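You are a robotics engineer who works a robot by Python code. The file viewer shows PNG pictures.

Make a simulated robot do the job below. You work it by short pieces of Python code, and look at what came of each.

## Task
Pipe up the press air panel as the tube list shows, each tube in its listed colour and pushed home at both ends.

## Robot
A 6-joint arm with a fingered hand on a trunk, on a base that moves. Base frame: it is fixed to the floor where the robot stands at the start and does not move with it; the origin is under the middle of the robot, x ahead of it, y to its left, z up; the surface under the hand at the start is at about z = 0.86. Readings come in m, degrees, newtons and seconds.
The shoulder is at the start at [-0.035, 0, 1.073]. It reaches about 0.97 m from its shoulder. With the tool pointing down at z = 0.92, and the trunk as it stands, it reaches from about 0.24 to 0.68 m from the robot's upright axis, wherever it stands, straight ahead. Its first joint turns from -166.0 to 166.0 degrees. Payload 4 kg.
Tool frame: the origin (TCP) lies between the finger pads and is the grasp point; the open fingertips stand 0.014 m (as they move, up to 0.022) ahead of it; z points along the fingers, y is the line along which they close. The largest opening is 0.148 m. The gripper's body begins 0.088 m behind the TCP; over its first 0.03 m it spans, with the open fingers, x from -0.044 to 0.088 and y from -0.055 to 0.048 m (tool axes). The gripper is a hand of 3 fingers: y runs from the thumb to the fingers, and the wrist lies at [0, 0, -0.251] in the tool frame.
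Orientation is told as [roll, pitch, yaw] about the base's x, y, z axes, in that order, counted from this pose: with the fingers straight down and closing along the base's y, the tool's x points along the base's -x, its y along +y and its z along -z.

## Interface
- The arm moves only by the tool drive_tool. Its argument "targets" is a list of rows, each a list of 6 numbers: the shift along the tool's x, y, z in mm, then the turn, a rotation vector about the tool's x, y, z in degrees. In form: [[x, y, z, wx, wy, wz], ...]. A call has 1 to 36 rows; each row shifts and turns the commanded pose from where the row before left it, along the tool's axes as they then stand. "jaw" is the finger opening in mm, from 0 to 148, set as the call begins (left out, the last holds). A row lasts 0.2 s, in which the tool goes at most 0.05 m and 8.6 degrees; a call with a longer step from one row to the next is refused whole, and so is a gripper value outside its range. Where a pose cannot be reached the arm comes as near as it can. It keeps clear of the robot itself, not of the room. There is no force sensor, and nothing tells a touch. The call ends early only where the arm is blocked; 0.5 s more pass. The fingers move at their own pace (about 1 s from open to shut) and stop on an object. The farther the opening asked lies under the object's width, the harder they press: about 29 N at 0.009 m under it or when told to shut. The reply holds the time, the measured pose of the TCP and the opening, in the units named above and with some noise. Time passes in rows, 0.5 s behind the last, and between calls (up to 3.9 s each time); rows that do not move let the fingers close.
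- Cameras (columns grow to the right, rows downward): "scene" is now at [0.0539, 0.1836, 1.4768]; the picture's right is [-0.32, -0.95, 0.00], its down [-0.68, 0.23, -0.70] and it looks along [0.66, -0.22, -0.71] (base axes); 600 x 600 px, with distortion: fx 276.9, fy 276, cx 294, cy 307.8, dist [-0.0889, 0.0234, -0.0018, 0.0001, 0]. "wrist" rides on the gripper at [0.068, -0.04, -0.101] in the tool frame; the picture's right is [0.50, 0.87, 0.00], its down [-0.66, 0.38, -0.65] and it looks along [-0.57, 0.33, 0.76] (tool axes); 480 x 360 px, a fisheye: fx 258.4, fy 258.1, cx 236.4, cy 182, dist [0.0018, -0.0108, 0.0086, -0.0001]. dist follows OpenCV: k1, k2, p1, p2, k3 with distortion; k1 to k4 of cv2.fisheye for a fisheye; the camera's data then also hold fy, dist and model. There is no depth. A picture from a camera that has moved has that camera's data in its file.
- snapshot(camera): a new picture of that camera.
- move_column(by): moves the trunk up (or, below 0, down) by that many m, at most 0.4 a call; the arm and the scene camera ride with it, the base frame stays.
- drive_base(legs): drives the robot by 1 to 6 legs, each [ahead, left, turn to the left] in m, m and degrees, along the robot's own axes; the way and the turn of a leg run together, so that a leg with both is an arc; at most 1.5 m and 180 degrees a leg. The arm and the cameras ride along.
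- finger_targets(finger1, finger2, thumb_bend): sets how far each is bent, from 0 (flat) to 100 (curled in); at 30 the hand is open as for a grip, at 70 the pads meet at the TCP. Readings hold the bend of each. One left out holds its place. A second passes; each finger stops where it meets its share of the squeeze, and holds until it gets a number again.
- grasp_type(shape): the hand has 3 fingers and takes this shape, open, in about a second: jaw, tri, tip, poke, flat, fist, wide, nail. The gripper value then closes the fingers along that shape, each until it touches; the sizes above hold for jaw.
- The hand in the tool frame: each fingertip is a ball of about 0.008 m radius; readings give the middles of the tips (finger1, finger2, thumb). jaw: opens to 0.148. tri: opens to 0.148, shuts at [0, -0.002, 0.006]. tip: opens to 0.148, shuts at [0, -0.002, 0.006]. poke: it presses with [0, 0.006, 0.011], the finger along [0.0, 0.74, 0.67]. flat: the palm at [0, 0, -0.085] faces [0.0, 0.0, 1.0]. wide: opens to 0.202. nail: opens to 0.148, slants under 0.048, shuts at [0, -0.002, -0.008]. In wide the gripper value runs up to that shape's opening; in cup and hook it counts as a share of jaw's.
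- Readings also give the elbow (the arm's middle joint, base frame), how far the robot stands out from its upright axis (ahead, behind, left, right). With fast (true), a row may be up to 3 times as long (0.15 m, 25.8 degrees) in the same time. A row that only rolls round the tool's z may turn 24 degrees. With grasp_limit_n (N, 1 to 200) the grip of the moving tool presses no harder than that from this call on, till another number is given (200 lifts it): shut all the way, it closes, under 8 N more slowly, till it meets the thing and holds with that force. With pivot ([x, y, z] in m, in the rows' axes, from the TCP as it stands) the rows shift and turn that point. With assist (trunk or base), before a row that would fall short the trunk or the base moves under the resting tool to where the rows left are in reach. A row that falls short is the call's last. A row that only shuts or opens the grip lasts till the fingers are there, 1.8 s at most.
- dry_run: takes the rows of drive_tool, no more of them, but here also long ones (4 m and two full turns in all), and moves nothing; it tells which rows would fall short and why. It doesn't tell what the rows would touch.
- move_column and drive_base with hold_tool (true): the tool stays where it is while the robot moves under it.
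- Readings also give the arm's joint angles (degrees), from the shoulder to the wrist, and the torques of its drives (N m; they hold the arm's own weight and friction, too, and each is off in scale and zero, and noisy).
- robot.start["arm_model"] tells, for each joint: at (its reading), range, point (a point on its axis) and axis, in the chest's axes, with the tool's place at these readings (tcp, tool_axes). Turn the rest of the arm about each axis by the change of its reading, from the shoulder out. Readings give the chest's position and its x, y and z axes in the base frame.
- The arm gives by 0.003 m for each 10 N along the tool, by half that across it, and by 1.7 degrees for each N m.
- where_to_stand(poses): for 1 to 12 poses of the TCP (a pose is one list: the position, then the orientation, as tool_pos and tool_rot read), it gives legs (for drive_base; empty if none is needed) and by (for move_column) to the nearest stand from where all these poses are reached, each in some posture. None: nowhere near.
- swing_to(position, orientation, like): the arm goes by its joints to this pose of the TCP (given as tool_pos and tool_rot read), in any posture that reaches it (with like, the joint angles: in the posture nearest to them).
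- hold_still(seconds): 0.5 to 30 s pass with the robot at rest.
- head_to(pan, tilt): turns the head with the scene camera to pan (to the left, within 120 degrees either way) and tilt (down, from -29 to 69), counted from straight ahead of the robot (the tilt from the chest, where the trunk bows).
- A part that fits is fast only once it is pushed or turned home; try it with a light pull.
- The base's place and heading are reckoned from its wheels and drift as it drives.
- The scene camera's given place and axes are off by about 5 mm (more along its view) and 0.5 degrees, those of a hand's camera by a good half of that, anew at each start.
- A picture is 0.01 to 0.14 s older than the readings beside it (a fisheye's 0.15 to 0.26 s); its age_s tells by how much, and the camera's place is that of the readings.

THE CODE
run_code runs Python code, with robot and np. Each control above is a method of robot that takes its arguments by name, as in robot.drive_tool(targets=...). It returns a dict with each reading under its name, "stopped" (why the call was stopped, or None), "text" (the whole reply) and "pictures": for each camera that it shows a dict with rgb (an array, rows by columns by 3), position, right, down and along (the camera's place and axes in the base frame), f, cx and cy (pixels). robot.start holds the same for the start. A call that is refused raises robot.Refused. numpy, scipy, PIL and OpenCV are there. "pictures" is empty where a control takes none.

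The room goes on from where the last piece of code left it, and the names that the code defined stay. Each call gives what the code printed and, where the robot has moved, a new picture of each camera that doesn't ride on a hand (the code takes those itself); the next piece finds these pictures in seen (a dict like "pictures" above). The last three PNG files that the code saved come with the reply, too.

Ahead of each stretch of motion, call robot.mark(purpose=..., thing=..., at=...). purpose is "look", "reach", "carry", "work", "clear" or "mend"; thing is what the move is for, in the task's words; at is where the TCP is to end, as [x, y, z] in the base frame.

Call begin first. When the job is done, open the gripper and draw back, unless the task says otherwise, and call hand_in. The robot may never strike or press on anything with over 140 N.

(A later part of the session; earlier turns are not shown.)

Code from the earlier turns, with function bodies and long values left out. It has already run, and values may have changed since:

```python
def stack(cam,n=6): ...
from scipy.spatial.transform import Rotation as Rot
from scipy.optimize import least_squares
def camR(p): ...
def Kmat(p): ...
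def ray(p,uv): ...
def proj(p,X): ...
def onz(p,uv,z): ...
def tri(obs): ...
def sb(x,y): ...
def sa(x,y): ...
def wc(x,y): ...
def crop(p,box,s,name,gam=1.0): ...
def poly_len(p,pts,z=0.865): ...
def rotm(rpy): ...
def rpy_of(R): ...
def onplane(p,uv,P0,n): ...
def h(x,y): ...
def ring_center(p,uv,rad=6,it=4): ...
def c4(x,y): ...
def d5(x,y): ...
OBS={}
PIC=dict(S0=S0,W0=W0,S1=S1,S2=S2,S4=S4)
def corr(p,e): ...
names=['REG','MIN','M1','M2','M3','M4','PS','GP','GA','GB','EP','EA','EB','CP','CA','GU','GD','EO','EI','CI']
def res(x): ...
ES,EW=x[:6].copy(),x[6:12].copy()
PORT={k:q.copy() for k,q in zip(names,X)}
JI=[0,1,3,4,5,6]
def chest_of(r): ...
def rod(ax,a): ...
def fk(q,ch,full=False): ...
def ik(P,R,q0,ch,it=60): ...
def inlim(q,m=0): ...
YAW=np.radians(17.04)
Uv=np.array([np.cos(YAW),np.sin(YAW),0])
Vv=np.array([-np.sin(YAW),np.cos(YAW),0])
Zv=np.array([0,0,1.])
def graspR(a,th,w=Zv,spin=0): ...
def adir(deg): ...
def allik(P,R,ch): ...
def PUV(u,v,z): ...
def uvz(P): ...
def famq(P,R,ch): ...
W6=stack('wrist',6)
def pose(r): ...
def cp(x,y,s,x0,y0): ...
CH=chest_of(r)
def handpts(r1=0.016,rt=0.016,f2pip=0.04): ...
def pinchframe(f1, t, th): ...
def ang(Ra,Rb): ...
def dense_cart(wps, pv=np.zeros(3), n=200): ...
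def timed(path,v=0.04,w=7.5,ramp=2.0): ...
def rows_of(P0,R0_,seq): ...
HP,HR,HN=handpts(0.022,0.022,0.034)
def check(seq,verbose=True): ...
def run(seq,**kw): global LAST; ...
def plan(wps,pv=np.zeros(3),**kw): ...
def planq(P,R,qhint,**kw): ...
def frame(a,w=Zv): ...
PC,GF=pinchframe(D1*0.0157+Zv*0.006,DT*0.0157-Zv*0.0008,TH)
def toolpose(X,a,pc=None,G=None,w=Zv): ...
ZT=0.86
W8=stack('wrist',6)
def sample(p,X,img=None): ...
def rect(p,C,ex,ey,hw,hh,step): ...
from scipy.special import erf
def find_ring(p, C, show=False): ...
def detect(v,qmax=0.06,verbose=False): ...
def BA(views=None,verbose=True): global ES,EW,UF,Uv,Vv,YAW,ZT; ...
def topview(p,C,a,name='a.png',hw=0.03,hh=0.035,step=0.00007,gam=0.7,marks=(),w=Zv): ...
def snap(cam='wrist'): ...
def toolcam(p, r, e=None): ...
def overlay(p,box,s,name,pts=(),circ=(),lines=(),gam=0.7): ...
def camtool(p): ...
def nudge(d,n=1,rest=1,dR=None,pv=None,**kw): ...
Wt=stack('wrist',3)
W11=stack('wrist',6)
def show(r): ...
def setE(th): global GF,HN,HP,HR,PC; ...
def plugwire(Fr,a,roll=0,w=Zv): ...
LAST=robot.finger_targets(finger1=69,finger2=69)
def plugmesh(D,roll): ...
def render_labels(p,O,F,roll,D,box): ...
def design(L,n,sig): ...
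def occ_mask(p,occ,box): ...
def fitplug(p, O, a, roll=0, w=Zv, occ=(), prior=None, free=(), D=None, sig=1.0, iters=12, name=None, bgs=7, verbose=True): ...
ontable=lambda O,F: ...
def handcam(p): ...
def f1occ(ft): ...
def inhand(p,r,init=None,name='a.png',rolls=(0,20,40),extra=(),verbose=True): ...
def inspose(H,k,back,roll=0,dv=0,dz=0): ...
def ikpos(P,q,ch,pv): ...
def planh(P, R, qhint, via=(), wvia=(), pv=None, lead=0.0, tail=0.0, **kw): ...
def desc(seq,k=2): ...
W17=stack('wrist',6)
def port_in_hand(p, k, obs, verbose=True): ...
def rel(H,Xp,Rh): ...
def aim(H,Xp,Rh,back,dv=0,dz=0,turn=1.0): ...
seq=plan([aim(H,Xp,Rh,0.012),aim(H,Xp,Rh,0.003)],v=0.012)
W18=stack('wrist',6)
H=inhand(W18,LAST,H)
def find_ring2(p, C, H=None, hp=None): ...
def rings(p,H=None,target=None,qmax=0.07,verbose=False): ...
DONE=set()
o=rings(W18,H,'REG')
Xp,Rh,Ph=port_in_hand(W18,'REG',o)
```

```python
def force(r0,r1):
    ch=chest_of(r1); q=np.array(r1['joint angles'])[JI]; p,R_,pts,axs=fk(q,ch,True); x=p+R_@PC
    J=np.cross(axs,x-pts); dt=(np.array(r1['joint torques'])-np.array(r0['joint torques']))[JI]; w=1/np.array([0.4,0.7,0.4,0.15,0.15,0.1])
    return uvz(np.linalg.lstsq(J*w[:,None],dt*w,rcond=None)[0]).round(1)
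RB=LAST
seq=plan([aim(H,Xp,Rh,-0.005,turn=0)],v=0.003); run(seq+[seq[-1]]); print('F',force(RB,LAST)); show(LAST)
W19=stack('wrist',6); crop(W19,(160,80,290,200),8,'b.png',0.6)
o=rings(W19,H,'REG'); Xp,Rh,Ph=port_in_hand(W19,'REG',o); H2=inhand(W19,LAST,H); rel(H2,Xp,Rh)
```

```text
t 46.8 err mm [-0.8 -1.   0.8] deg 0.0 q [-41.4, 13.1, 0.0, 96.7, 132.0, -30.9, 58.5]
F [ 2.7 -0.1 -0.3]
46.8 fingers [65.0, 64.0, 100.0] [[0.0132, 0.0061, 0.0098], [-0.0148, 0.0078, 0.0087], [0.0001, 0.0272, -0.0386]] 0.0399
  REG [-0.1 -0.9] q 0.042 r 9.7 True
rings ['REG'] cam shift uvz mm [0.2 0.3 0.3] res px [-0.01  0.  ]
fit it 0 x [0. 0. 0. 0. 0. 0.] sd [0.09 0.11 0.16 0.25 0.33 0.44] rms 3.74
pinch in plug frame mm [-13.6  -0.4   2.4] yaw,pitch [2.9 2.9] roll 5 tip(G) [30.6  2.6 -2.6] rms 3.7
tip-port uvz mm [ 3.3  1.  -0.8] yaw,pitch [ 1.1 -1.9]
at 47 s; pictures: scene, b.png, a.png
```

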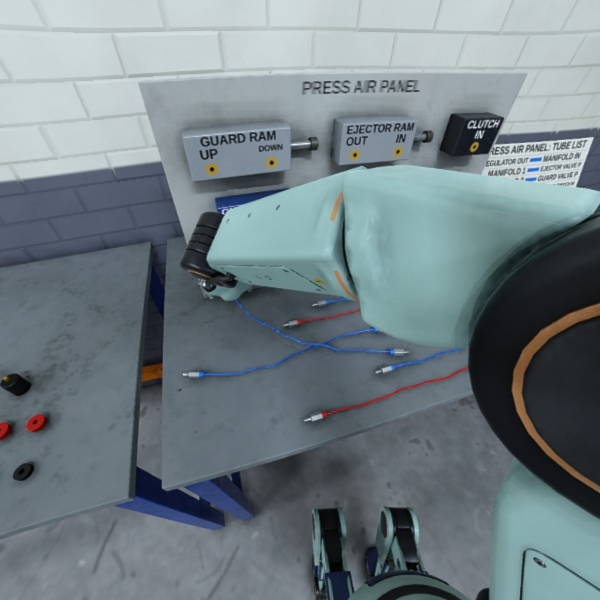

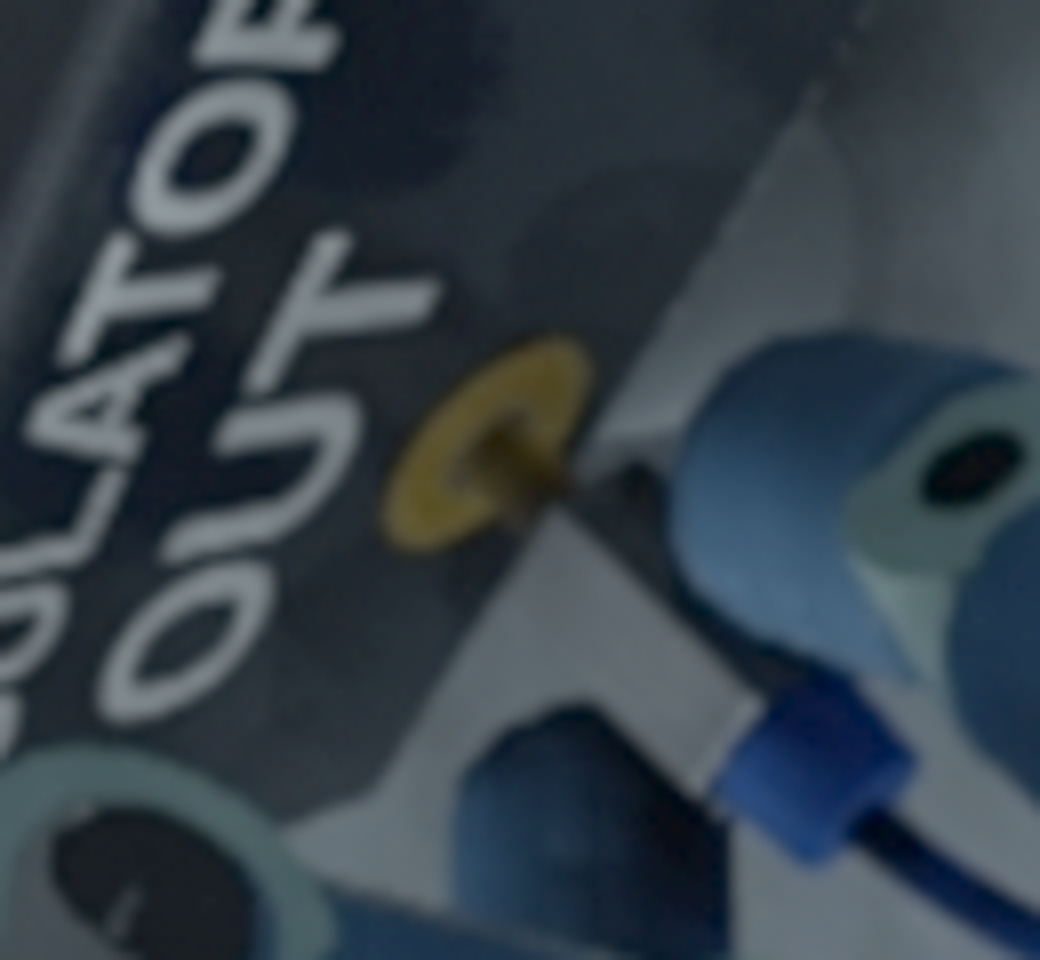

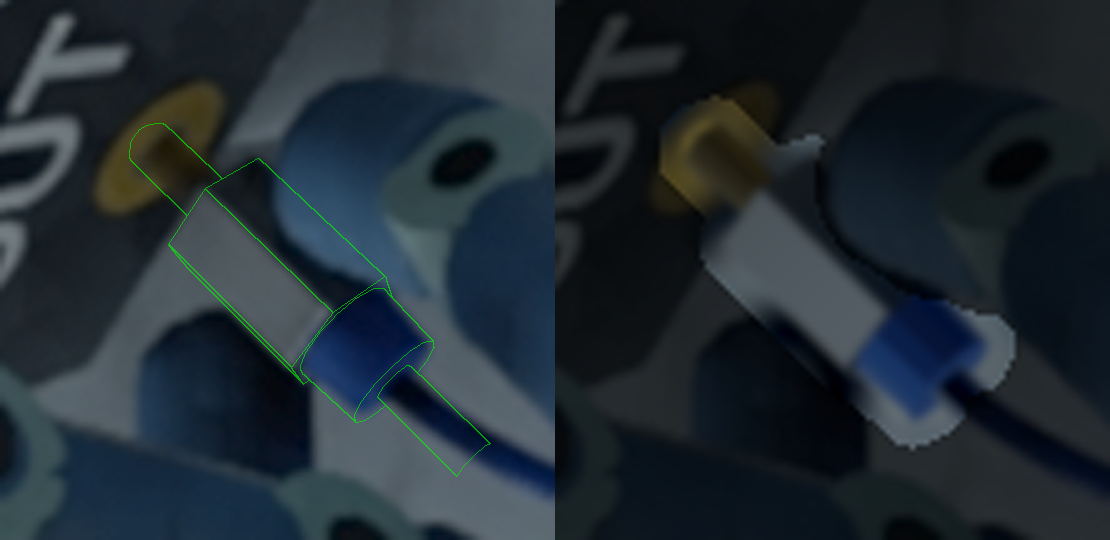

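```python
for d in (0.006,0.006):
    nudge(Uv*d,n=2,rest=1); print('F',force(RB,LAST)); show(LAST)
    Wt=stack('wrist',5); o=rings(Wt,H2,'REG'); Xp,Rh,Ph=port_in_hand(Wt,'REG',o); H2=inhand(Wt,LAST,H2); rel(H2,Xp,Rh)
crop(Wt,(160,80,290,200),8,'b.png',0.6)
```

```text
t 47.9 err mm [-0.7 -0.4  1.5] deg 0.22 q [-41.2, 13.9, 0.0, 95.5, 132.8, -31.0, 57.5]
F [ 2.1 -0.3 -1.2]
47.9 fingers [67.0, 66.0, 100.0] [[0.0093, 0.005, 0.0099], [-0.0112, 0.0054, 0.0082], [0.0001, 0.0272, -0.0386]] 0.0391
  REG [-0.1  0.7] q 0.056 r 9.74 True
rings ['REG'] cam shift uvz mm [-0.2 -0.1 -0.2] res px [ 0.01 -0.  ]
fit it 2 x [ 0.43 -0.15 -0.03 -1.87  3.94 14.72] sd [0.13 0.2  0.25 0.39 0.42 1.52] rms 6.38
pinch in plug frame mm [-7.  -4.3 15.4] yaw,pitch [-22.6  38.6] roll 9 tip(G) [29.9 -4.7  0.9] rms 6.4
tip-port uvz mm [ 8.2 -6.6  3.5] yaw,pitch [-18.7  32.1]
t 48.9 err mm [ 0.6  1.  -1.9] deg 0.1 q [-40.9, 14.7, 0.0, 94.3, 133.4, -31.1, 56.6]
F [-0.6 -0.4  1.3]
48.9 fingers [69.0, 68.0, 100.0] [[0.0049, 0.0042, 0.0089], [-0.0083, 0.0039, 0.009], [-0.0002, 0.0279, -0.0391]] 0.0393
Traceback (most recent call last):
  File "code50", line 3, in <module>
    Wt=stack('wrist',5); o=rings(Wt,H2,'REG'); Xp,Rh,Ph=port_in_hand(Wt,'REG',o); H2=inhand(Wt,LAST,H2); rel(H2,Xp,Rh)
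                                                        ~~~~~~~~~~~~^^^^^^^^^^^^
  File "code47", line 7, in port_in_hand
    s=least_squares(res,np.zeros(6),x_scale=1e-3,loss='soft_l1'); q=corr(pc,s.x); hq=handcam(p)
  File "code47", line 6, in res
    q=corr(pc,d); return np.r_[((proj(q,[PORT[j] for j in ks])-np.array([obs[j] for j in ks]))/0.25).ravel(),d[:3]/0.0012,d[3:]/0.003]
                                 ~~~~~~~~~~~~~~~~~~~~~~~~~~~~~^~~~~~~~~~~~~~~~~~~~~~~~~~~~~~~
ValueError: operands could not be broadcast together with shapes (0,2) (0,)
at 49 s; pictures: scene, a.png
```

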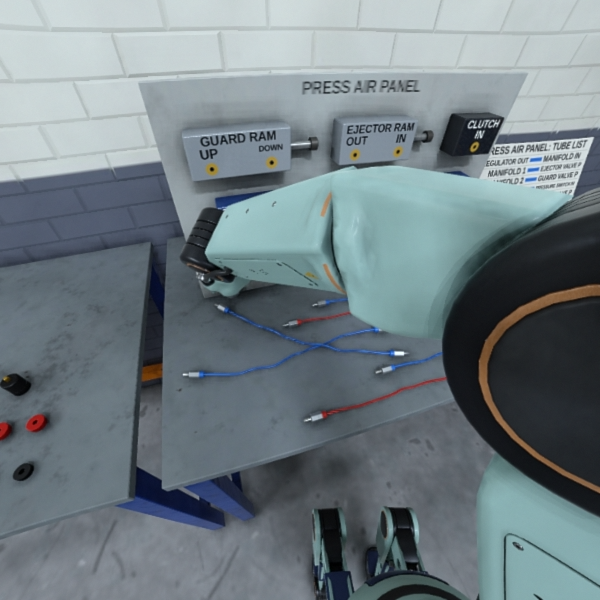

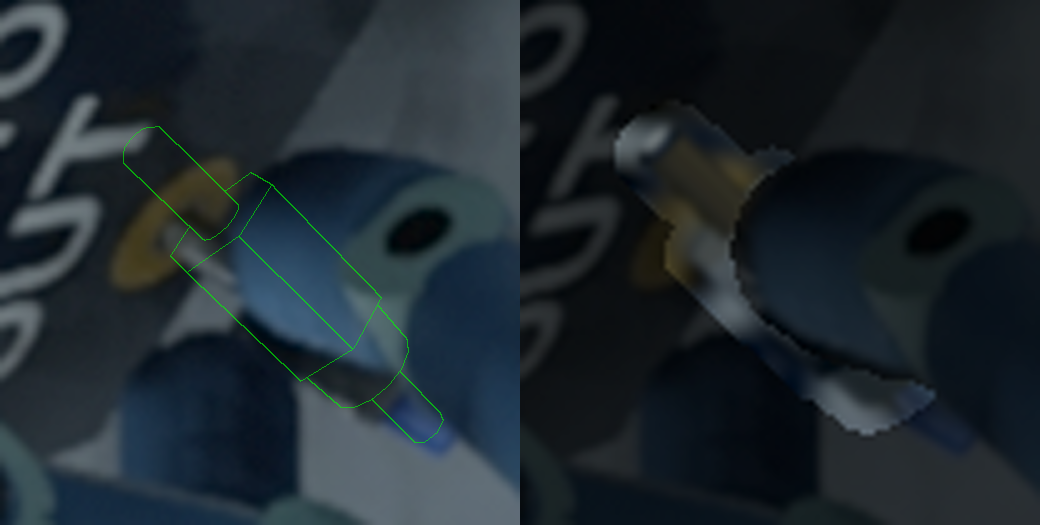

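```python
S20=stack('scene',6); S20c=corr(S20,ES); W20=stack('wrist',5)
crop(S20,(190,280,270,340),12,'a.png',0.8); crop(W20,(0,0,480,360),2,'b.png',0.7)
crop(W19,(195,110,255,170),14,'c.png',0.5)
print(LAST['joint torques'],RB['joint torques'])
```

```text
[-2.63, -24.75, -0.22, -8.76, -0.36, 0.52, -0.02] [-2.89, -23.49, -0.26, -8.58, -0.38, 0.48, -0.02]
at 49 s; pictures: a.png, b.png, c.png
```

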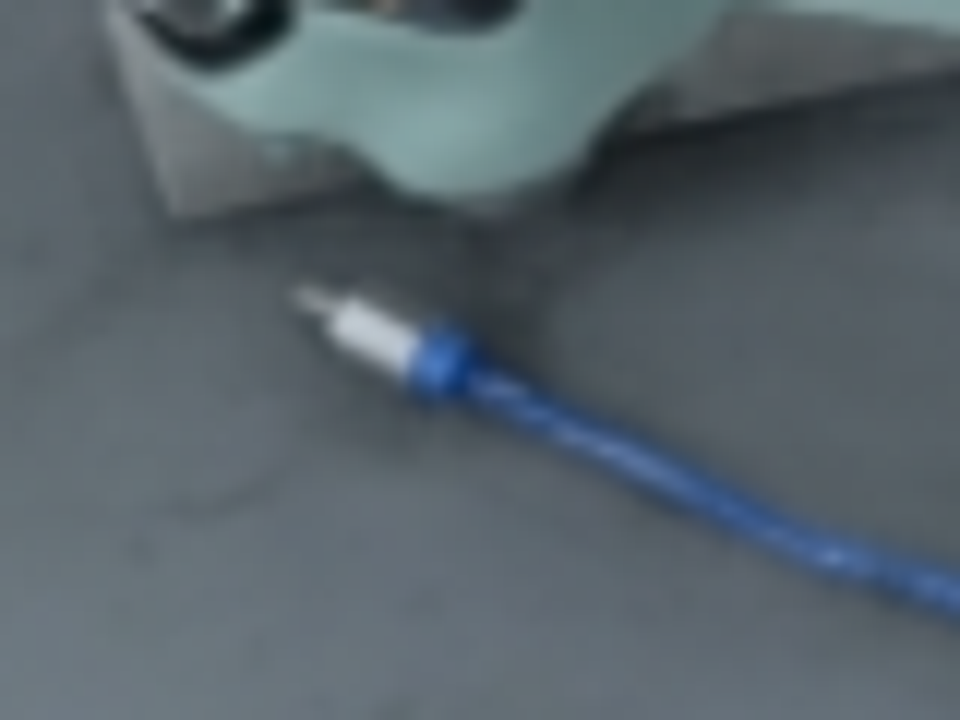

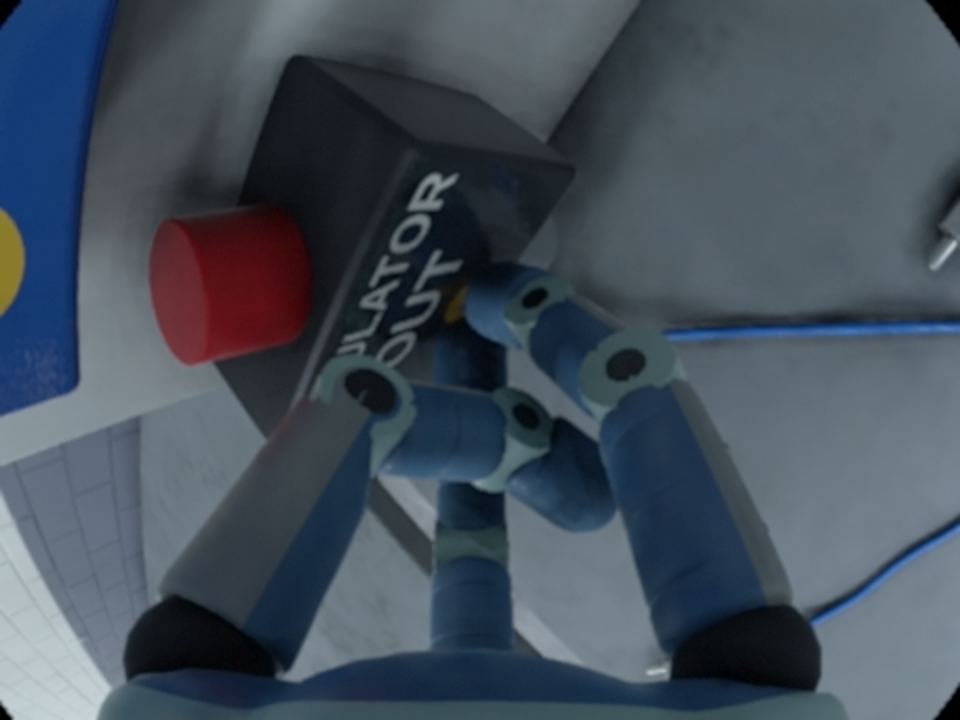

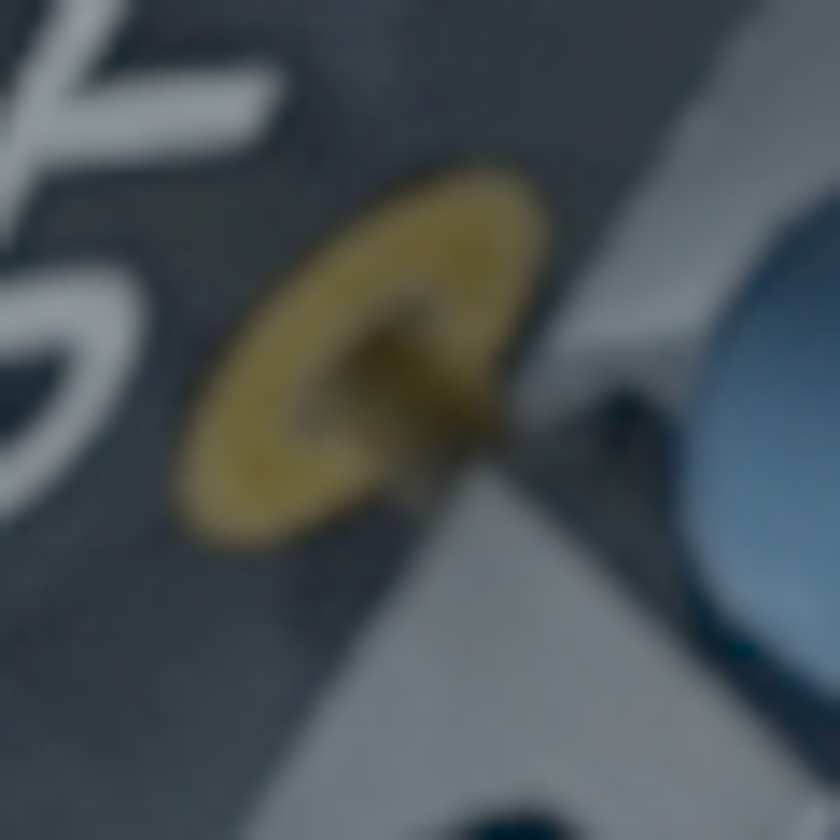

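```python
def ontable_fit(pc,collar_uv,tip_uv,name='a.png',rolls=(0,),occ=(),flat=True):
    A=onz(pc,[collar_uv,tip_uv],ZT+0.007); a=A[1]-A[0]; L=np.linalg.norm(a); a/=L
    O=(A[0]+a*0.024+A[1]-a*0.014)/2
    f=min([fitplug(pc,O,a,ro,prior=ontable,occ=occ,name=name,verbose=False,bgs=5 if pc['model']!='fisheye' else 7) for ro in rolls],key=lambda f:f['rms'])
    print('len',round(L,4),'O uvz',uvz(f['O']),'az',round(np.degrees(np.arctan2(f['a']@Vv,f['a']@Uv)),1),'init az',round(np.degrees(np.arctan2(a@Vv,a@Uv)),1),'roll',round(f['roll']),'rms',round(f['rms'],1))
    return f
G=ontable_fit(S20c,cp(440,365,12,190,280),cp(297,295,12,190,280))
def pickpose(G,up=0.0,back=0.013,lean=0):
    a=G['a'].copy(); a[2]=0; a/=np.linalg.norm(a); X=G['O']-a*back; X[2]=ZT+0.009+up; return toolpose(X,a)
P,R=pickpose(G); W=P+HP@R.T; i=np.argsort(-(W@Uv+HR))[:4]; print([(HN[j],uvz(W[j]).round(3)) for j in i]); print(allik(P,R,CH))
```

```text
len 0.0375 O uvz [0.6212 0.2198 0.8683] az 44.2 init az 43.2 roll -1 rms 8.3
[('cam', array([0.646, 0.123, 1.006])), ('cam', array([0.644, 0.106, 0.992])), ('cam', array([0.641, 0.14 , 0.984])), ('cam', array([0.639, 0.123, 0.971]))]
[array([-27.,  22.,  97.,  59.,  22.,  93.]), array([ -27.,   22.,   97., -121.,  -22.,  -87.])]
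at 49 s; pictures: a.png
```

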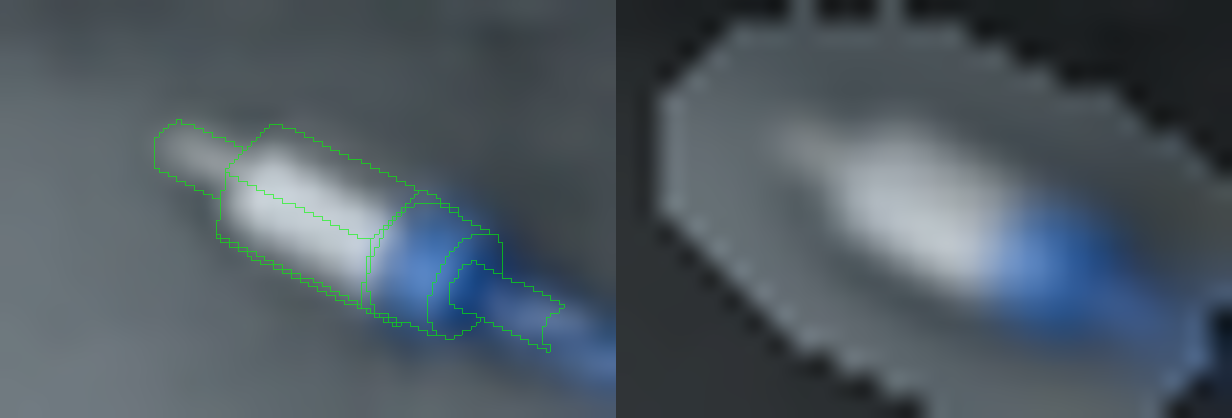

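```python
crop(S20,(360,320,440,390),12,'b.png',0.8)
G=ontable_fit(S20c,(391.5,353),(408,353.5))
P,R=pickpose(G); print(allik(P,R,CH))
for ro in (0,-10,-20,-30,20): print(ro,allik(*inspose(H,'MIN',0.0,roll=ro),CH))
```

```text
len 0.0352 O uvz [ 0.3768 -0.1334  0.8685] az -106.6 init az -109.1 roll -33 rms 6.6
[array([-23.,  14., 110., -48.,  74., -41.]), array([-23.,  14., 110., 132., -74., 139.])]
0 [array([ -21.,    6.,  105.,  -23.,   19., -157.]), array([-21.,   6., 105., 157., -19.,  23.])]
-10 [array([ -26.,    7.,  104.,  -49.,   25., -136.]), array([-26.,   7., 104., 131., -25.,  44.])]
-20 [array([ -31.,    9.,  104.,  -64.,   34., -126.]), array([-31.,   9., 104., 116., -34.,  54.])]
-30 [array([ -34.,   11.,  104.,  -74.,   42., -121.]), array([-34.,  11., 104., 106., -42.,  59.])]
20 [array([-12.,   7., 105.,  44.,  23., 146.]), array([ -12.,    7.,  105., -136.,  -23.,  -34.])]
at 49 s; pictures: b.png, a.png
```

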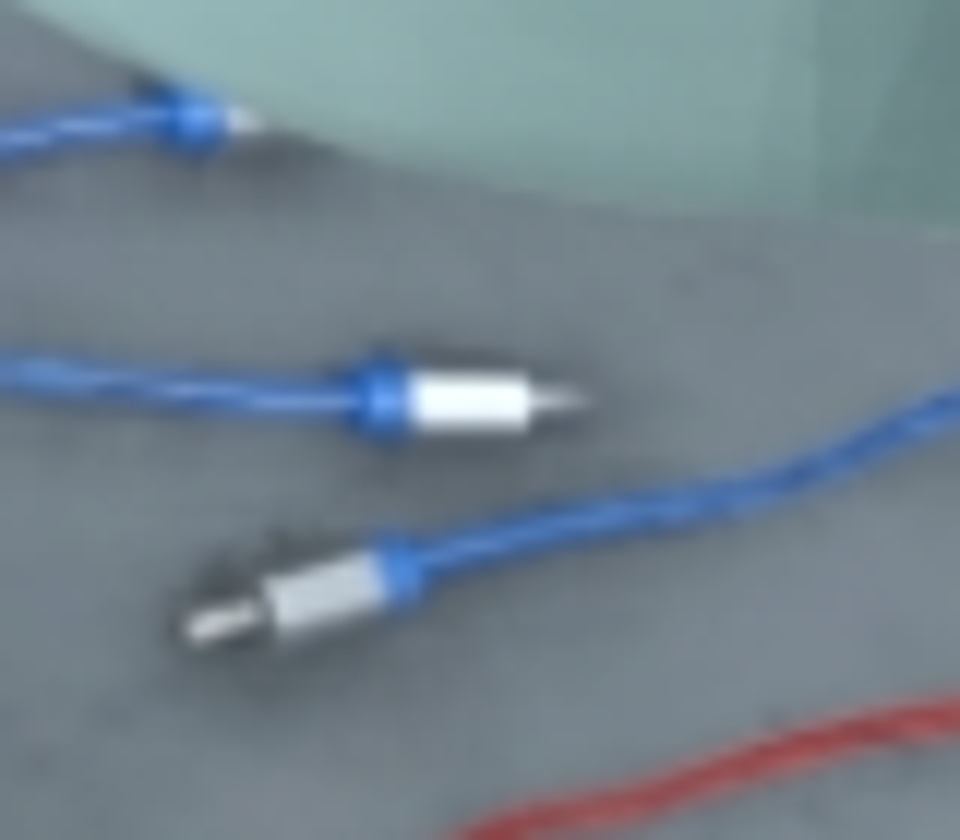

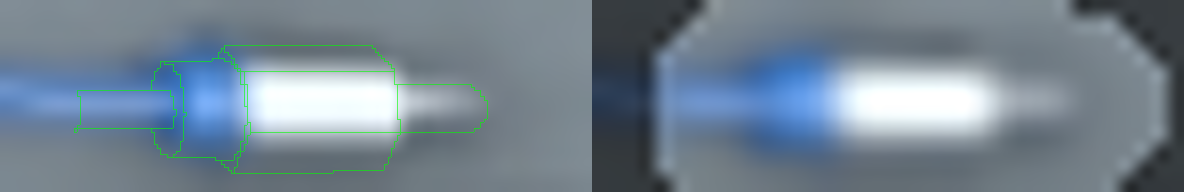

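```python
N=onz(S20c,[cp(190,630,12,360,320),cp(400,570,12,360,320),cp(600,515,12,360,320)],ZT+0.007); print(uvz(N))
F=frame(G['a']); X=P+R@PC; print((N-X)@F*1000)
print(((P+HP[:8]@R.T-X)@F*1000).round())
Ph_,Rh_=pickpose(G,up=0.02)
seq=planh(Ph_,Rh_,[-23,14,110,132,-74,139],via=[PUV(0.54,0.17,0.96),PUV(0.40,-0.09,0.95)],lead=0.08,tail=0.08); check(seq); desc(seq,3)
```

```text
[[ 0.3534 -0.0587  0.8682]
 [ 0.3531 -0.0982  0.8682]
 [ 0.3524 -0.137   0.8682]]
[[-51.915  -43.8038  -2.2795]
 [-13.9271 -32.7134  -2.075 ]
 [ 23.4754 -22.32    -1.8737]]
[[-76. -31.  61.]
 [-44. -43.  20.]
 [-18. -29.   5.]
 [ -1. -17.  -1.]
 [-76.  31.  61.]
 [-44.  43.  20.]
 [-18.  29.   5.]
 [ -1.  17.  -1.]]
rows 19 ok True ikerr 0.0 qend [-23.  12. 109. 133. -76. 137.] min [-44.  -2.  94. 133. -76.  57.] max [-23.  15. 113. 133. -31. 137.] step [2. 4. 4. 0. 4. 7.] zmin 0.8808 umax 0.6136
[0.598 0.182 0.949] az -1 el -5 roll 0
[0.529 0.16  0.96 ] az -14 el -9 roll 4
[0.486 0.091 0.959] az -35 el -12 roll 5
[0.449 0.014 0.957] az -56 el -12 roll 4
[ 0.418 -0.054  0.954] az -78 el -10 roll 4
[ 0.394 -0.1    0.943] az -98 el -5 roll 5
[ 0.38  -0.121  0.89 ] az -107 el 0 roll 0
[ 0.38  -0.121  0.89 ] az -107 el 0 roll 0
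at 49 s; pictures: none, as the robot has not moved
```

```python
Tb=onz(S20c,[cp(x,y,12,190,280) for x,y in [(500,390),(620,455),(730,510),(830,555),(950,595)]],ZT+0.003); print(uvz(Tb))
X=Tb[2].copy(); d=Tb[1]-Tb[3]; d/=np.linalg.norm(d); print(np.degrees(np.arctan2(d@Vv,d@Uv)))
X[2]=ZT+0.0105; P,R=toolpose(X,d); W=P+HP@R.T; i=np.argsort(-(W@Uv+HR))[:3]; print([(HN[j],uvz(W[j]).round(3)) for j in i]); print(allik(P,R,CH))
X2=Tb[3].copy(); X2[2]=ZT+0.0105; d2=adir(np.degrees(YAW)+42); P,R=toolpose(X2,d2); W=P+HP@R.T; i=np.argsort(-(W@Uv+HR))[:3]; print([(HN[j],uvz(W[j]).round(3)) for j in i]); print(allik(P,R,CH))
seq=planh(P,R,[-27,22,97,70,25,85],via=[PUV(0.55,0.165,0.935),X2+Zv*0.025],lead=0.1,tail=0.1); check(seq); desc(seq,2)
```

```text
[[0.5974 0.193  0.8642]
 [0.5738 0.1728 0.8642]
 [0.5541 0.1548 0.8642]
 [0.5379 0.1386 0.8642]
 [0.5222 0.1189 0.8642]]
43.649420764241896
[('cam', array([0.587, 0.067, 1.007])), ('cam', array([0.585, 0.05 , 0.994])), ('cam', array([0.583, 0.084, 0.986]))]
[array([-21.,  13., 111.,  72.,  25.,  76.]), array([ -21.,   13.,  111., -108.,  -25., -104.])]
[('cam', array([0.569, 0.05 , 1.007])), ('cam', array([0.566, 0.033, 0.994])), ('cam', array([0.564, 0.067, 0.986]))]
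[array([-20.,  11., 115.,  76.,  24.,  72.]), array([ -20.,   11.,  115., -104.,  -24., -108.])]
rows 9 ok True ikerr 0.0 qend [-20.  11. 115.  76.  24.  72.] min [-41.   4.  94.  76. -31.  57.] max [-20.  15. 119. 133.  24.  76.] step [ 6.  3.  7. 20. 10. 12.] zmin 0.8623 umax 0.6135
[0.597 0.181 0.947] az -1 el -5 roll 0
[0.562 0.173 0.941] az 9 el -1 roll -2
[0.544 0.153 0.923] az 22 el 3 roll -4
[0.538 0.139 0.891] az 37 el 1 roll -2
[0.538 0.139 0.872] az 42 el 0 roll 0
[0.538 0.139 0.872] az 42 el 0 roll 0
at 49 s; pictures: none, as the robot has not moved
```

```python
robot.mark(purpose="mend",thing="blue tube fallen under the regulator",at=[float(v) for v in toolpose(X,d)[0]])
LAST=robot.finger_targets(finger1=62,finger2=62); show(LAST)
P,R=toolpose(X,d)
seq=planh(P,R,[-21,13,111,72,25,76],via=[PUV(0.555,0.168,0.935),X+Zv*0.025],lead=0.1,tail=0.1,w=5,v=0.025); ok=check(seq)
run(seq+[seq[-1]]); print(LAST['joint torques'])
W21=stack('wrist',4); W21c=corr(W21,EW); Pt,Rt=pose(LAST); ft=np.array(LAST['fingertips'])@Rt.T+Pt
overlay(W21c,(0,0,480,360),2,'b.png',circ=[(f,0.008) for f in ft[:2]],lines=[Tb]); print(ft[:2]-[0,0,ZT])
```

```text
50.1 fingers [62.0, 62.0, 99.0] [[0.0201, 0.011, 0.0058], [-0.0199, 0.0113, 0.0062], [-0.0001, 0.0276, -0.0385]] 0.0363
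rows 13 ok True ikerr 0.0 qend [-21.  13. 111.  72.  25.  76.] min [-41.   5.  94.  72. -31.  57.] max [-21.  15. 117. 133.  25.  76.] step [3. 2. 5. 9. 6. 5.] zmin 0.8623 umax 0.6168
t 52.2 err mm [-4.3  5.8 49.9] deg 21.38 q [-32.1, 5.1, 0.0, 116.4, 111.7, -0.9, 55.5]
[-2.24, -18.68, -0.2, -8.7, -0.04, 0.43, -0.08]
[[0.4929 0.2965 0.0605]
 [0.4674 0.3286 0.0566]]
at 52 s; pictures: scene, b.png
```

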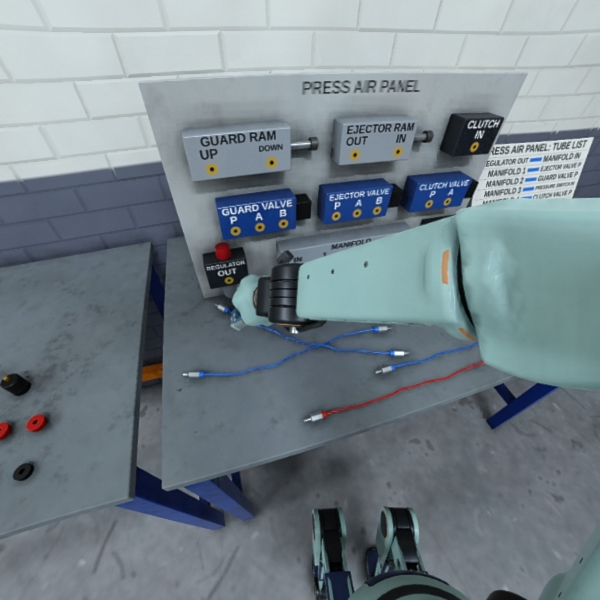

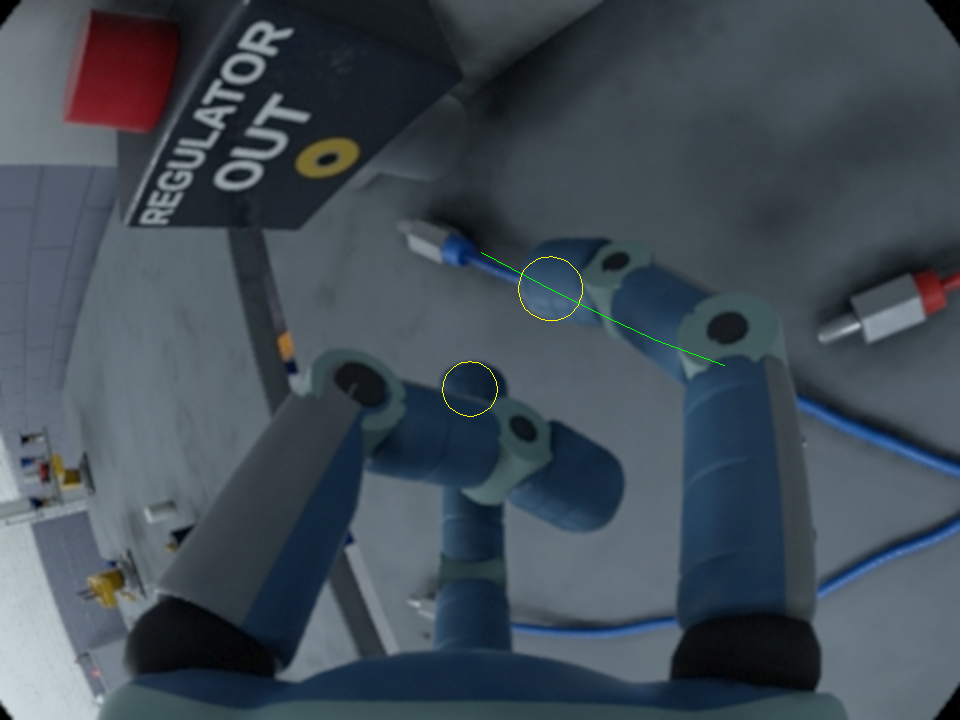

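```python
print(LAST['text'][:400])
seq=planh(P,R,[-21,13,111,72,25,76],via=[X+Zv*0.025],tail=0.1,w=5,v=0.025); ok=check(seq)
dr=robot.dry_run(targets=rows_of(*pose(LAST),seq)); print(dr['text'], {k:v for k,v in dr.items() if k not in('text','pictures')})
```

```text
time: 52.2
tool_pos: [0.4819, 0.3158, 0.9315]
tool_rot: [-47.8, 3.5, 129.5]
opening: 0.0363
shape: fingers
bend: [62.0, 62.0, 99.0]
fingertips: [[0.0213, 0.0108, 0.0047], [-0.0199, 0.0113, 0.0062], [-0.0001, 0.0276, -0.0385]]
joint angles: [-32.1, 5.1, 0.0, 116.4, 111.7, -0.9, 55.5]
joint torques: [-2.24, -18.68, -0.2, -8.7, -0.04, 0.43, -0.08]
elbow: [0.1067, 0.0367, 1.3014]
out of reach, approac
rows 7 ok True ikerr 0.0 qend [-21.  13. 111.  72.  25.  76.] min [-32.   5. 111.  72.  -1.  56.] max [-21.  13. 117. 112.  25.  76.] step [3. 2. 2. 9. 6. 5.] zmin 0.8623 umax 0.5884
every row is in reach
fingertips at the last pose, as now bent (base frame): [[0.503, 0.296, 0.872], [0.468, 0.317, 0.871], [0.464, 0.269, 0.89]] {'stopped': None, 'every row is in reach': '', 'fingertips at the last pose, as now bent (base frame)': [[0.503, 0.296, 0.872], [0.468, 0.317, 0.871], [0.464, 0.269, 0.89]]}
at 52 s; pictures: scene
```

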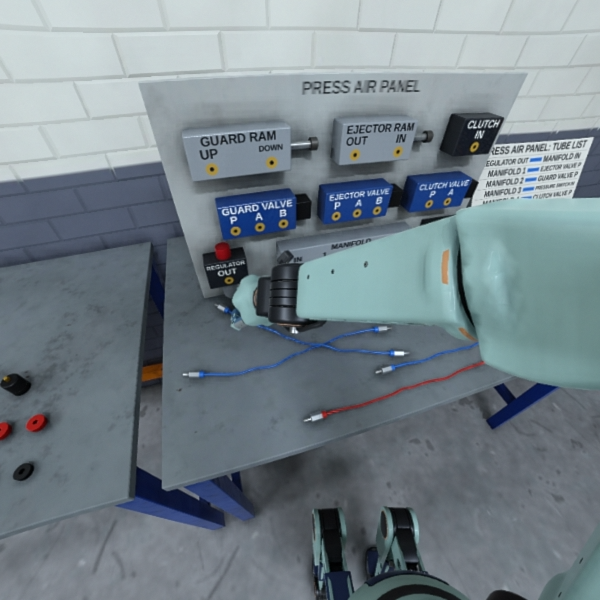

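```python
def dry(seq):
    t=robot.dry_run(targets=rows_of(*pose(LAST),seq)[:36])['text']; ok=t.startswith('every row')
    if not ok: print('DRY:',t[:300])
    return ok
def go(mk,rest=1,**kw):
    # mk(w,v)->seq ; tries other timings if a row lands on the singular posture
    for w,v in ((7.5,0.04),(6.8,0.036),(6.2,0.033),(5.5,0.03),(5.0,0.026),(4.5,0.024)):
        seq=mk(w,v)
        if dry(seq): break
    else: raise RuntimeError('no path')
    if not check(seq): print('my model has doubts')
    r=run(seq+[seq[-1]]*rest,**kw)
    if np.linalg.norm(pose(r)[0]-seq[-1][0])>0.008: print(r['text'][380:800]); raise RuntimeError('fell short')
    return r
def tips():
    Pt,Rt=pose(LAST); return np.array(LAST['fingertips'])@Rt.T+Pt
run(seq+[seq[-1]]); print(LAST['joint torques'])
W21=stack('wrist',4); W21c=corr(W21,EW); ft=tips()
overlay(W21c,(130,60,350,250),4,'b.png',circ=[(f,0.008) for f in ft[:2]],lines=[Tb]); print(ft[:2]-[0,0,ZT])
```

```text
t 54.3 err mm [ 1.6 -0.4  0.1] deg 0.24 q [-21.3, 13.0, 0.0, 111.0, 72.1, 24.4, 76.3]
[-1.86, -23.03, -0.24, -7.64, 0.28, 0.27, -0.06]
[[0.5042 0.2953 0.0096]
 [0.4688 0.3163 0.0081]]
at 54 s; pictures: scene, b.png
```

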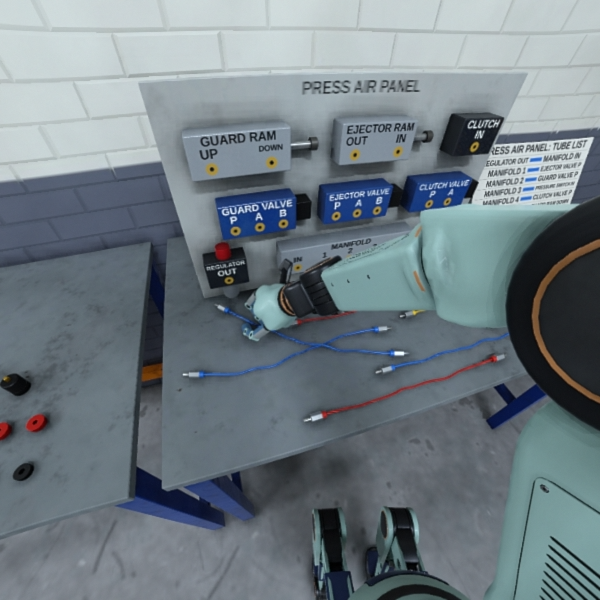

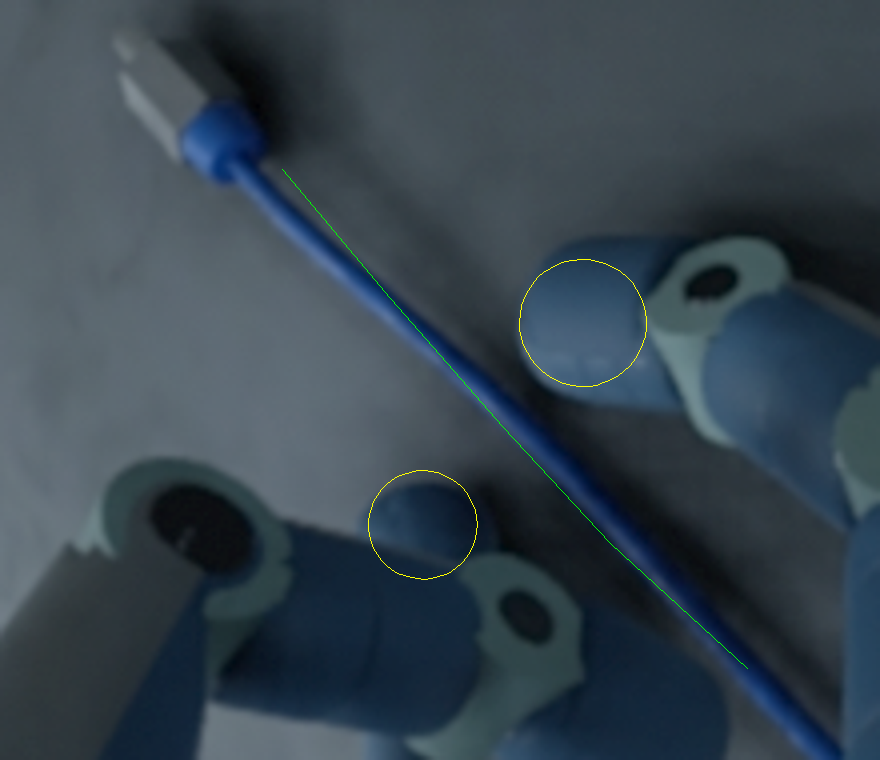

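```python
P0,R0_=pose(LAST); Xn=P0+R0_@PC+PUV(-0.075,0.045,-0.0005); dn=adir(np.degrees(YAW)+55)
seq=plan([toolpose(Xn,dn)],pv=PC,v=0.015); check(seq); run(seq+[seq[-1]]); print(LAST['joint torques'])
W22=stack('wrist',5); W22c=corr(W22,EW); ft=tips()
overlay(W22c,(130,60,350,250),4,'b.png',circ=[(f,0.008) for f in ft[:2]]); print(ft[:2]-[0,0,ZT])
```

```text
rows 8 ok True ikerr 0.0 qend [-25.   8. 120.  74.  28.  67.] min [-25.   8. 111.  72.  24.  67.] max [-21.  13. 120.  74.  28.  76.] step [1. 1. 2. 0. 1. 2.] zmin 0.8619 umax 0.5869
t 56.4 err mm [-0.8  0.5  2.9] deg 0.32 q [-24.9, 7.8, 0.0, 119.7, 73.0, 28.6, 68.3]
[-1.53, -19.31, -0.25, -7.69, 0.19, 0.45, -0.04]
[[0.4207 0.3209 0.0119]
 [0.3818 0.3344 0.0107]]
at 56 s; pictures: scene, b.png
```

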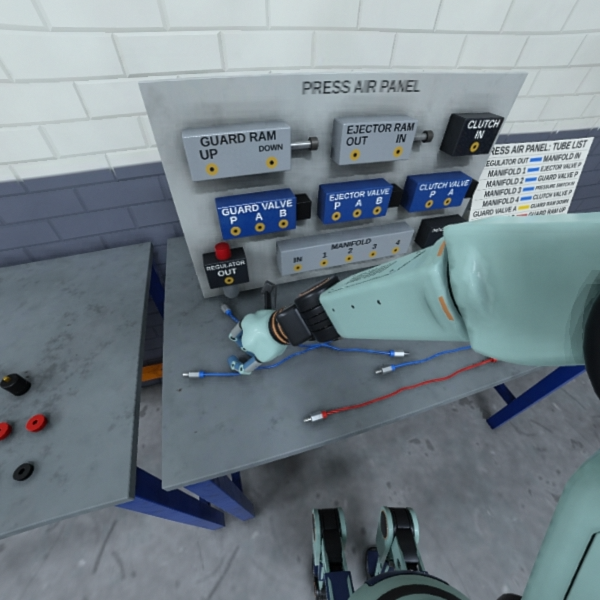

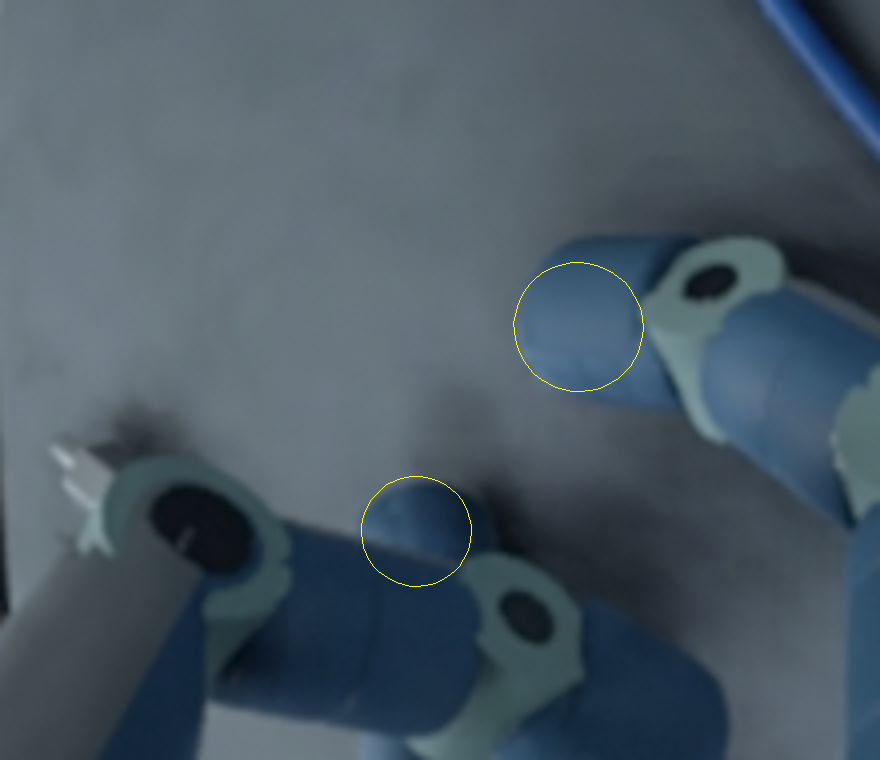

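```python
S22=stack('scene',6); S22c=corr(S22,ES)
crop(S22,(190,280,270,340),10,'c.png',0.8); crop(W22,(0,0,480,360),2,'b.png',0.7)
```

```text
at 56 s; pictures: c.png, b.png
```

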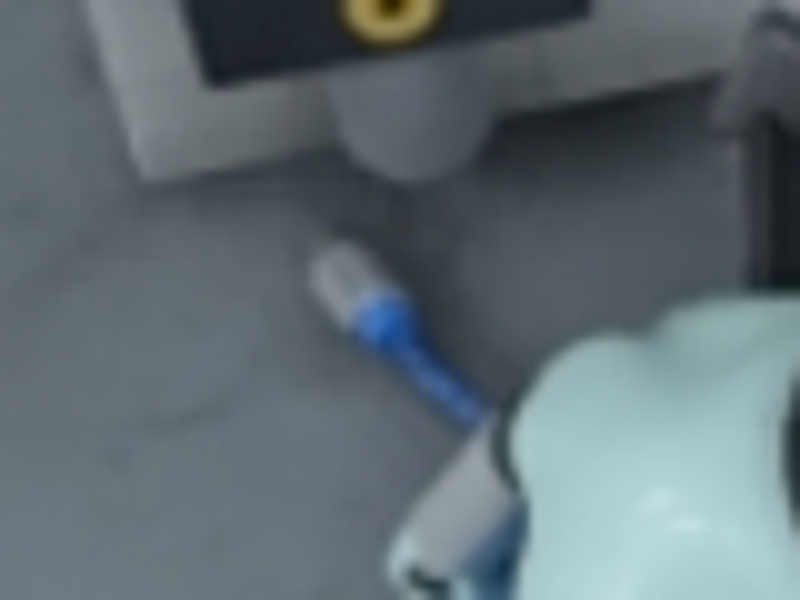

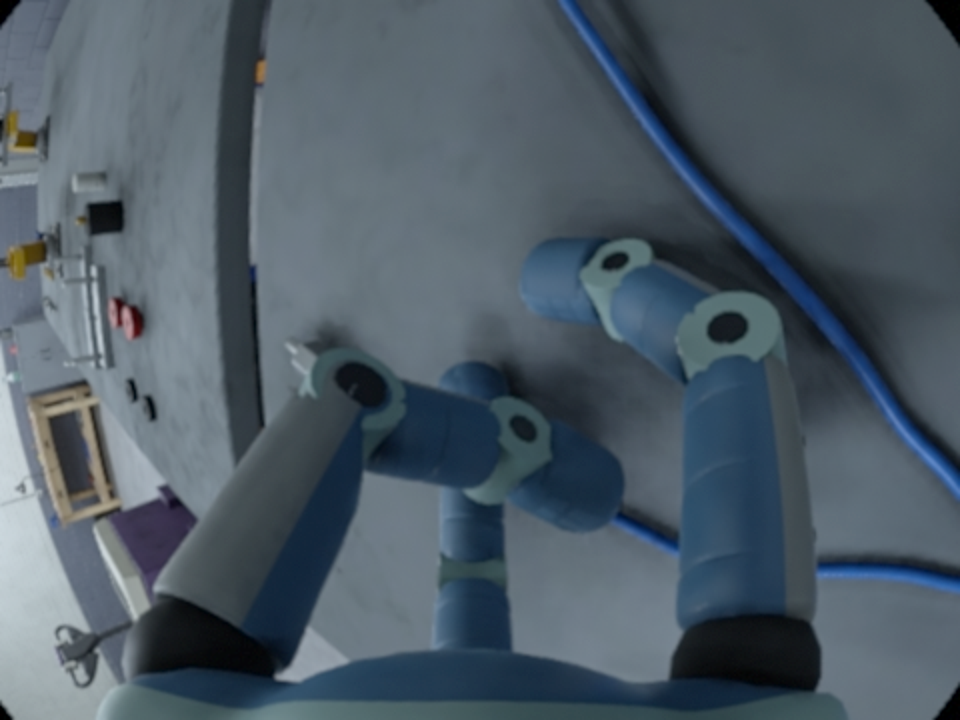

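```python
A=onz(S22c,[cp(385,320,10,190,280),cp(330,258,10,190,280)],ZT+0.007); a=A[1]-A[0]; a/=np.linalg.norm(a); print(uvz(A))
G=fitplug(S22c,A[0]+a*0.024,a,0,prior=ontable,name='a.png',bgs=5); print(uvz(G['O']),np.degrees(np.arctan2(G['a']@Vv,G['a']@Uv)))
P,R=pickpose(G); W=P+HP@R.T; i=np.argsort(-(W@Uv+HR))[:6]; print([(HN[j],uvz(W[j]).round(3),HR[j]) for j in i]); print(allik(P,R,CH))
# block outlines from the picture
for nm,uv in [('reg TL',(203,260)),('reg TR',(244,257)),('reg BL',(211,288)),('reg BR',(249,282))]: print(nm,uvz(onplane(S22c,uv,PORT['REG'],Uv)[0]))
print('plate foot',uvz(onz(S22c,[cp(148,180,10,190,280),cp(720,78,10,190,280)],ZT)))
```

```text
[[0.5972 0.1999 0.8682]
 [0.6212 0.2102 0.8682]]
fit it 5 x [-1.69  0.23  0.18  2.89 -0.11 -8.56] sd [ 0.48  0.33  0.2   1.26  0.55 12.45] rms 3.49
[0.6174 0.2095 0.8683] 26.096541197662315
[('f13', array([0.612, 0.188, 0.869]), np.float64(0.008)), ('f21', array([0.606, 0.204, 0.932]), np.float64(0.0105)), ('cam', array([0.612, 0.128, 0.984]), np.float64(0.001)), ('cam', array([0.611, 0.11 , 1.006]), np.float64(0.001)), ('f12', array([0.603, 0.17 , 0.875]), np.float64(0.009)), ('cam', array([0.604, 0.112, 0.971]), np.float64(0.001))]
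[array([-33.,  18., 104.,  43.,   4., 125.]), array([ -33.,   18.,  104., -137.,   -4.,  -55.])]
reg TL [0.6202 0.2247 1.0085]
reg TR [0.6202 0.1415 0.9981]
reg BL [0.6202 0.2248 0.9303]
reg BR [0.6202 0.1389 0.9266]
plate foot [[0.6683 0.2521 0.8612]
 [0.6646 0.1055 0.8612]]
at 56 s; pictures: a.png
```

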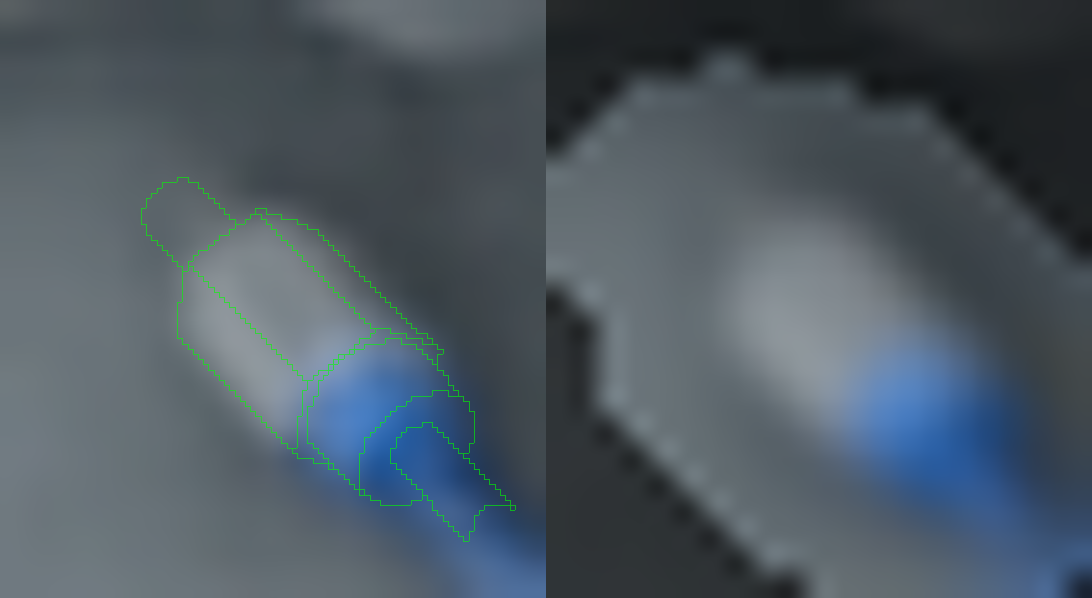

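```python
P,R=pickpose(G,up=0.016,back=0.028); P0,R0_=pose(LAST); X0=P0+R0_@PC
robot.mark(purpose="mend",thing="blue tube, fallen plug",at=[float(v) for v in pickpose(G)[0]])
go(lambda w,v: planh(P,R,[-33,15,107,43,6,125],via=[X0+Zv*0.025+Uv*0.02],w=w,v=v*0.7))
W23=stack('wrist',5); W23c=corr(W23,EW); ft=tips()
def occw():
    Pt,Rt=pose(LAST); return [(Pt+Rt@X,r_) for X,r_ in f1occ(LAST['fingertips'])]
G=min([fitplug(W23c,G['O'],G['a'],ro,prior=ontable,occ=occw(),verbose=False) for ro in (0,30)],key=lambda f:f['rms']); G=fitplug(W23c,G['O'],G['a'],G['roll'],prior=ontable,occ=occw(),name='a.png'); print(uvz(G['O']),np.degrees(np.arctan2(G['a']@Vv,G['a']@Uv)),G['roll'])
crop(W23,(0,0,480,360),2,'b.png',0.7)
```

```text
rows 7 ok True ikerr 0.0 qend [-32.  15. 106.  37.   5. 131.] min [-32.   5. 106.  37.   5.  68.] max [-25.  15. 120.  73.  29. 131.] step [ 2.  3.  3.  9.  6. 15.] zmin 0.871 umax 0.6066
t 58.4 err mm [ 0.1 -0.1 -0.6] deg 0.36 q [-32.4, 15.2, 0.0, 106.4, 39.8, 4.9, 127.6]
fit it 0 x [0. 0. 0. 0. 0. 0.] sd [0.1  0.14 0.19 0.27 0.35 0.51] rms 2.35
[0.6172 0.2078 0.8683] 22.070487605939682 -7.7047460811084285
at 58 s; pictures: scene, a.png, b.png
```

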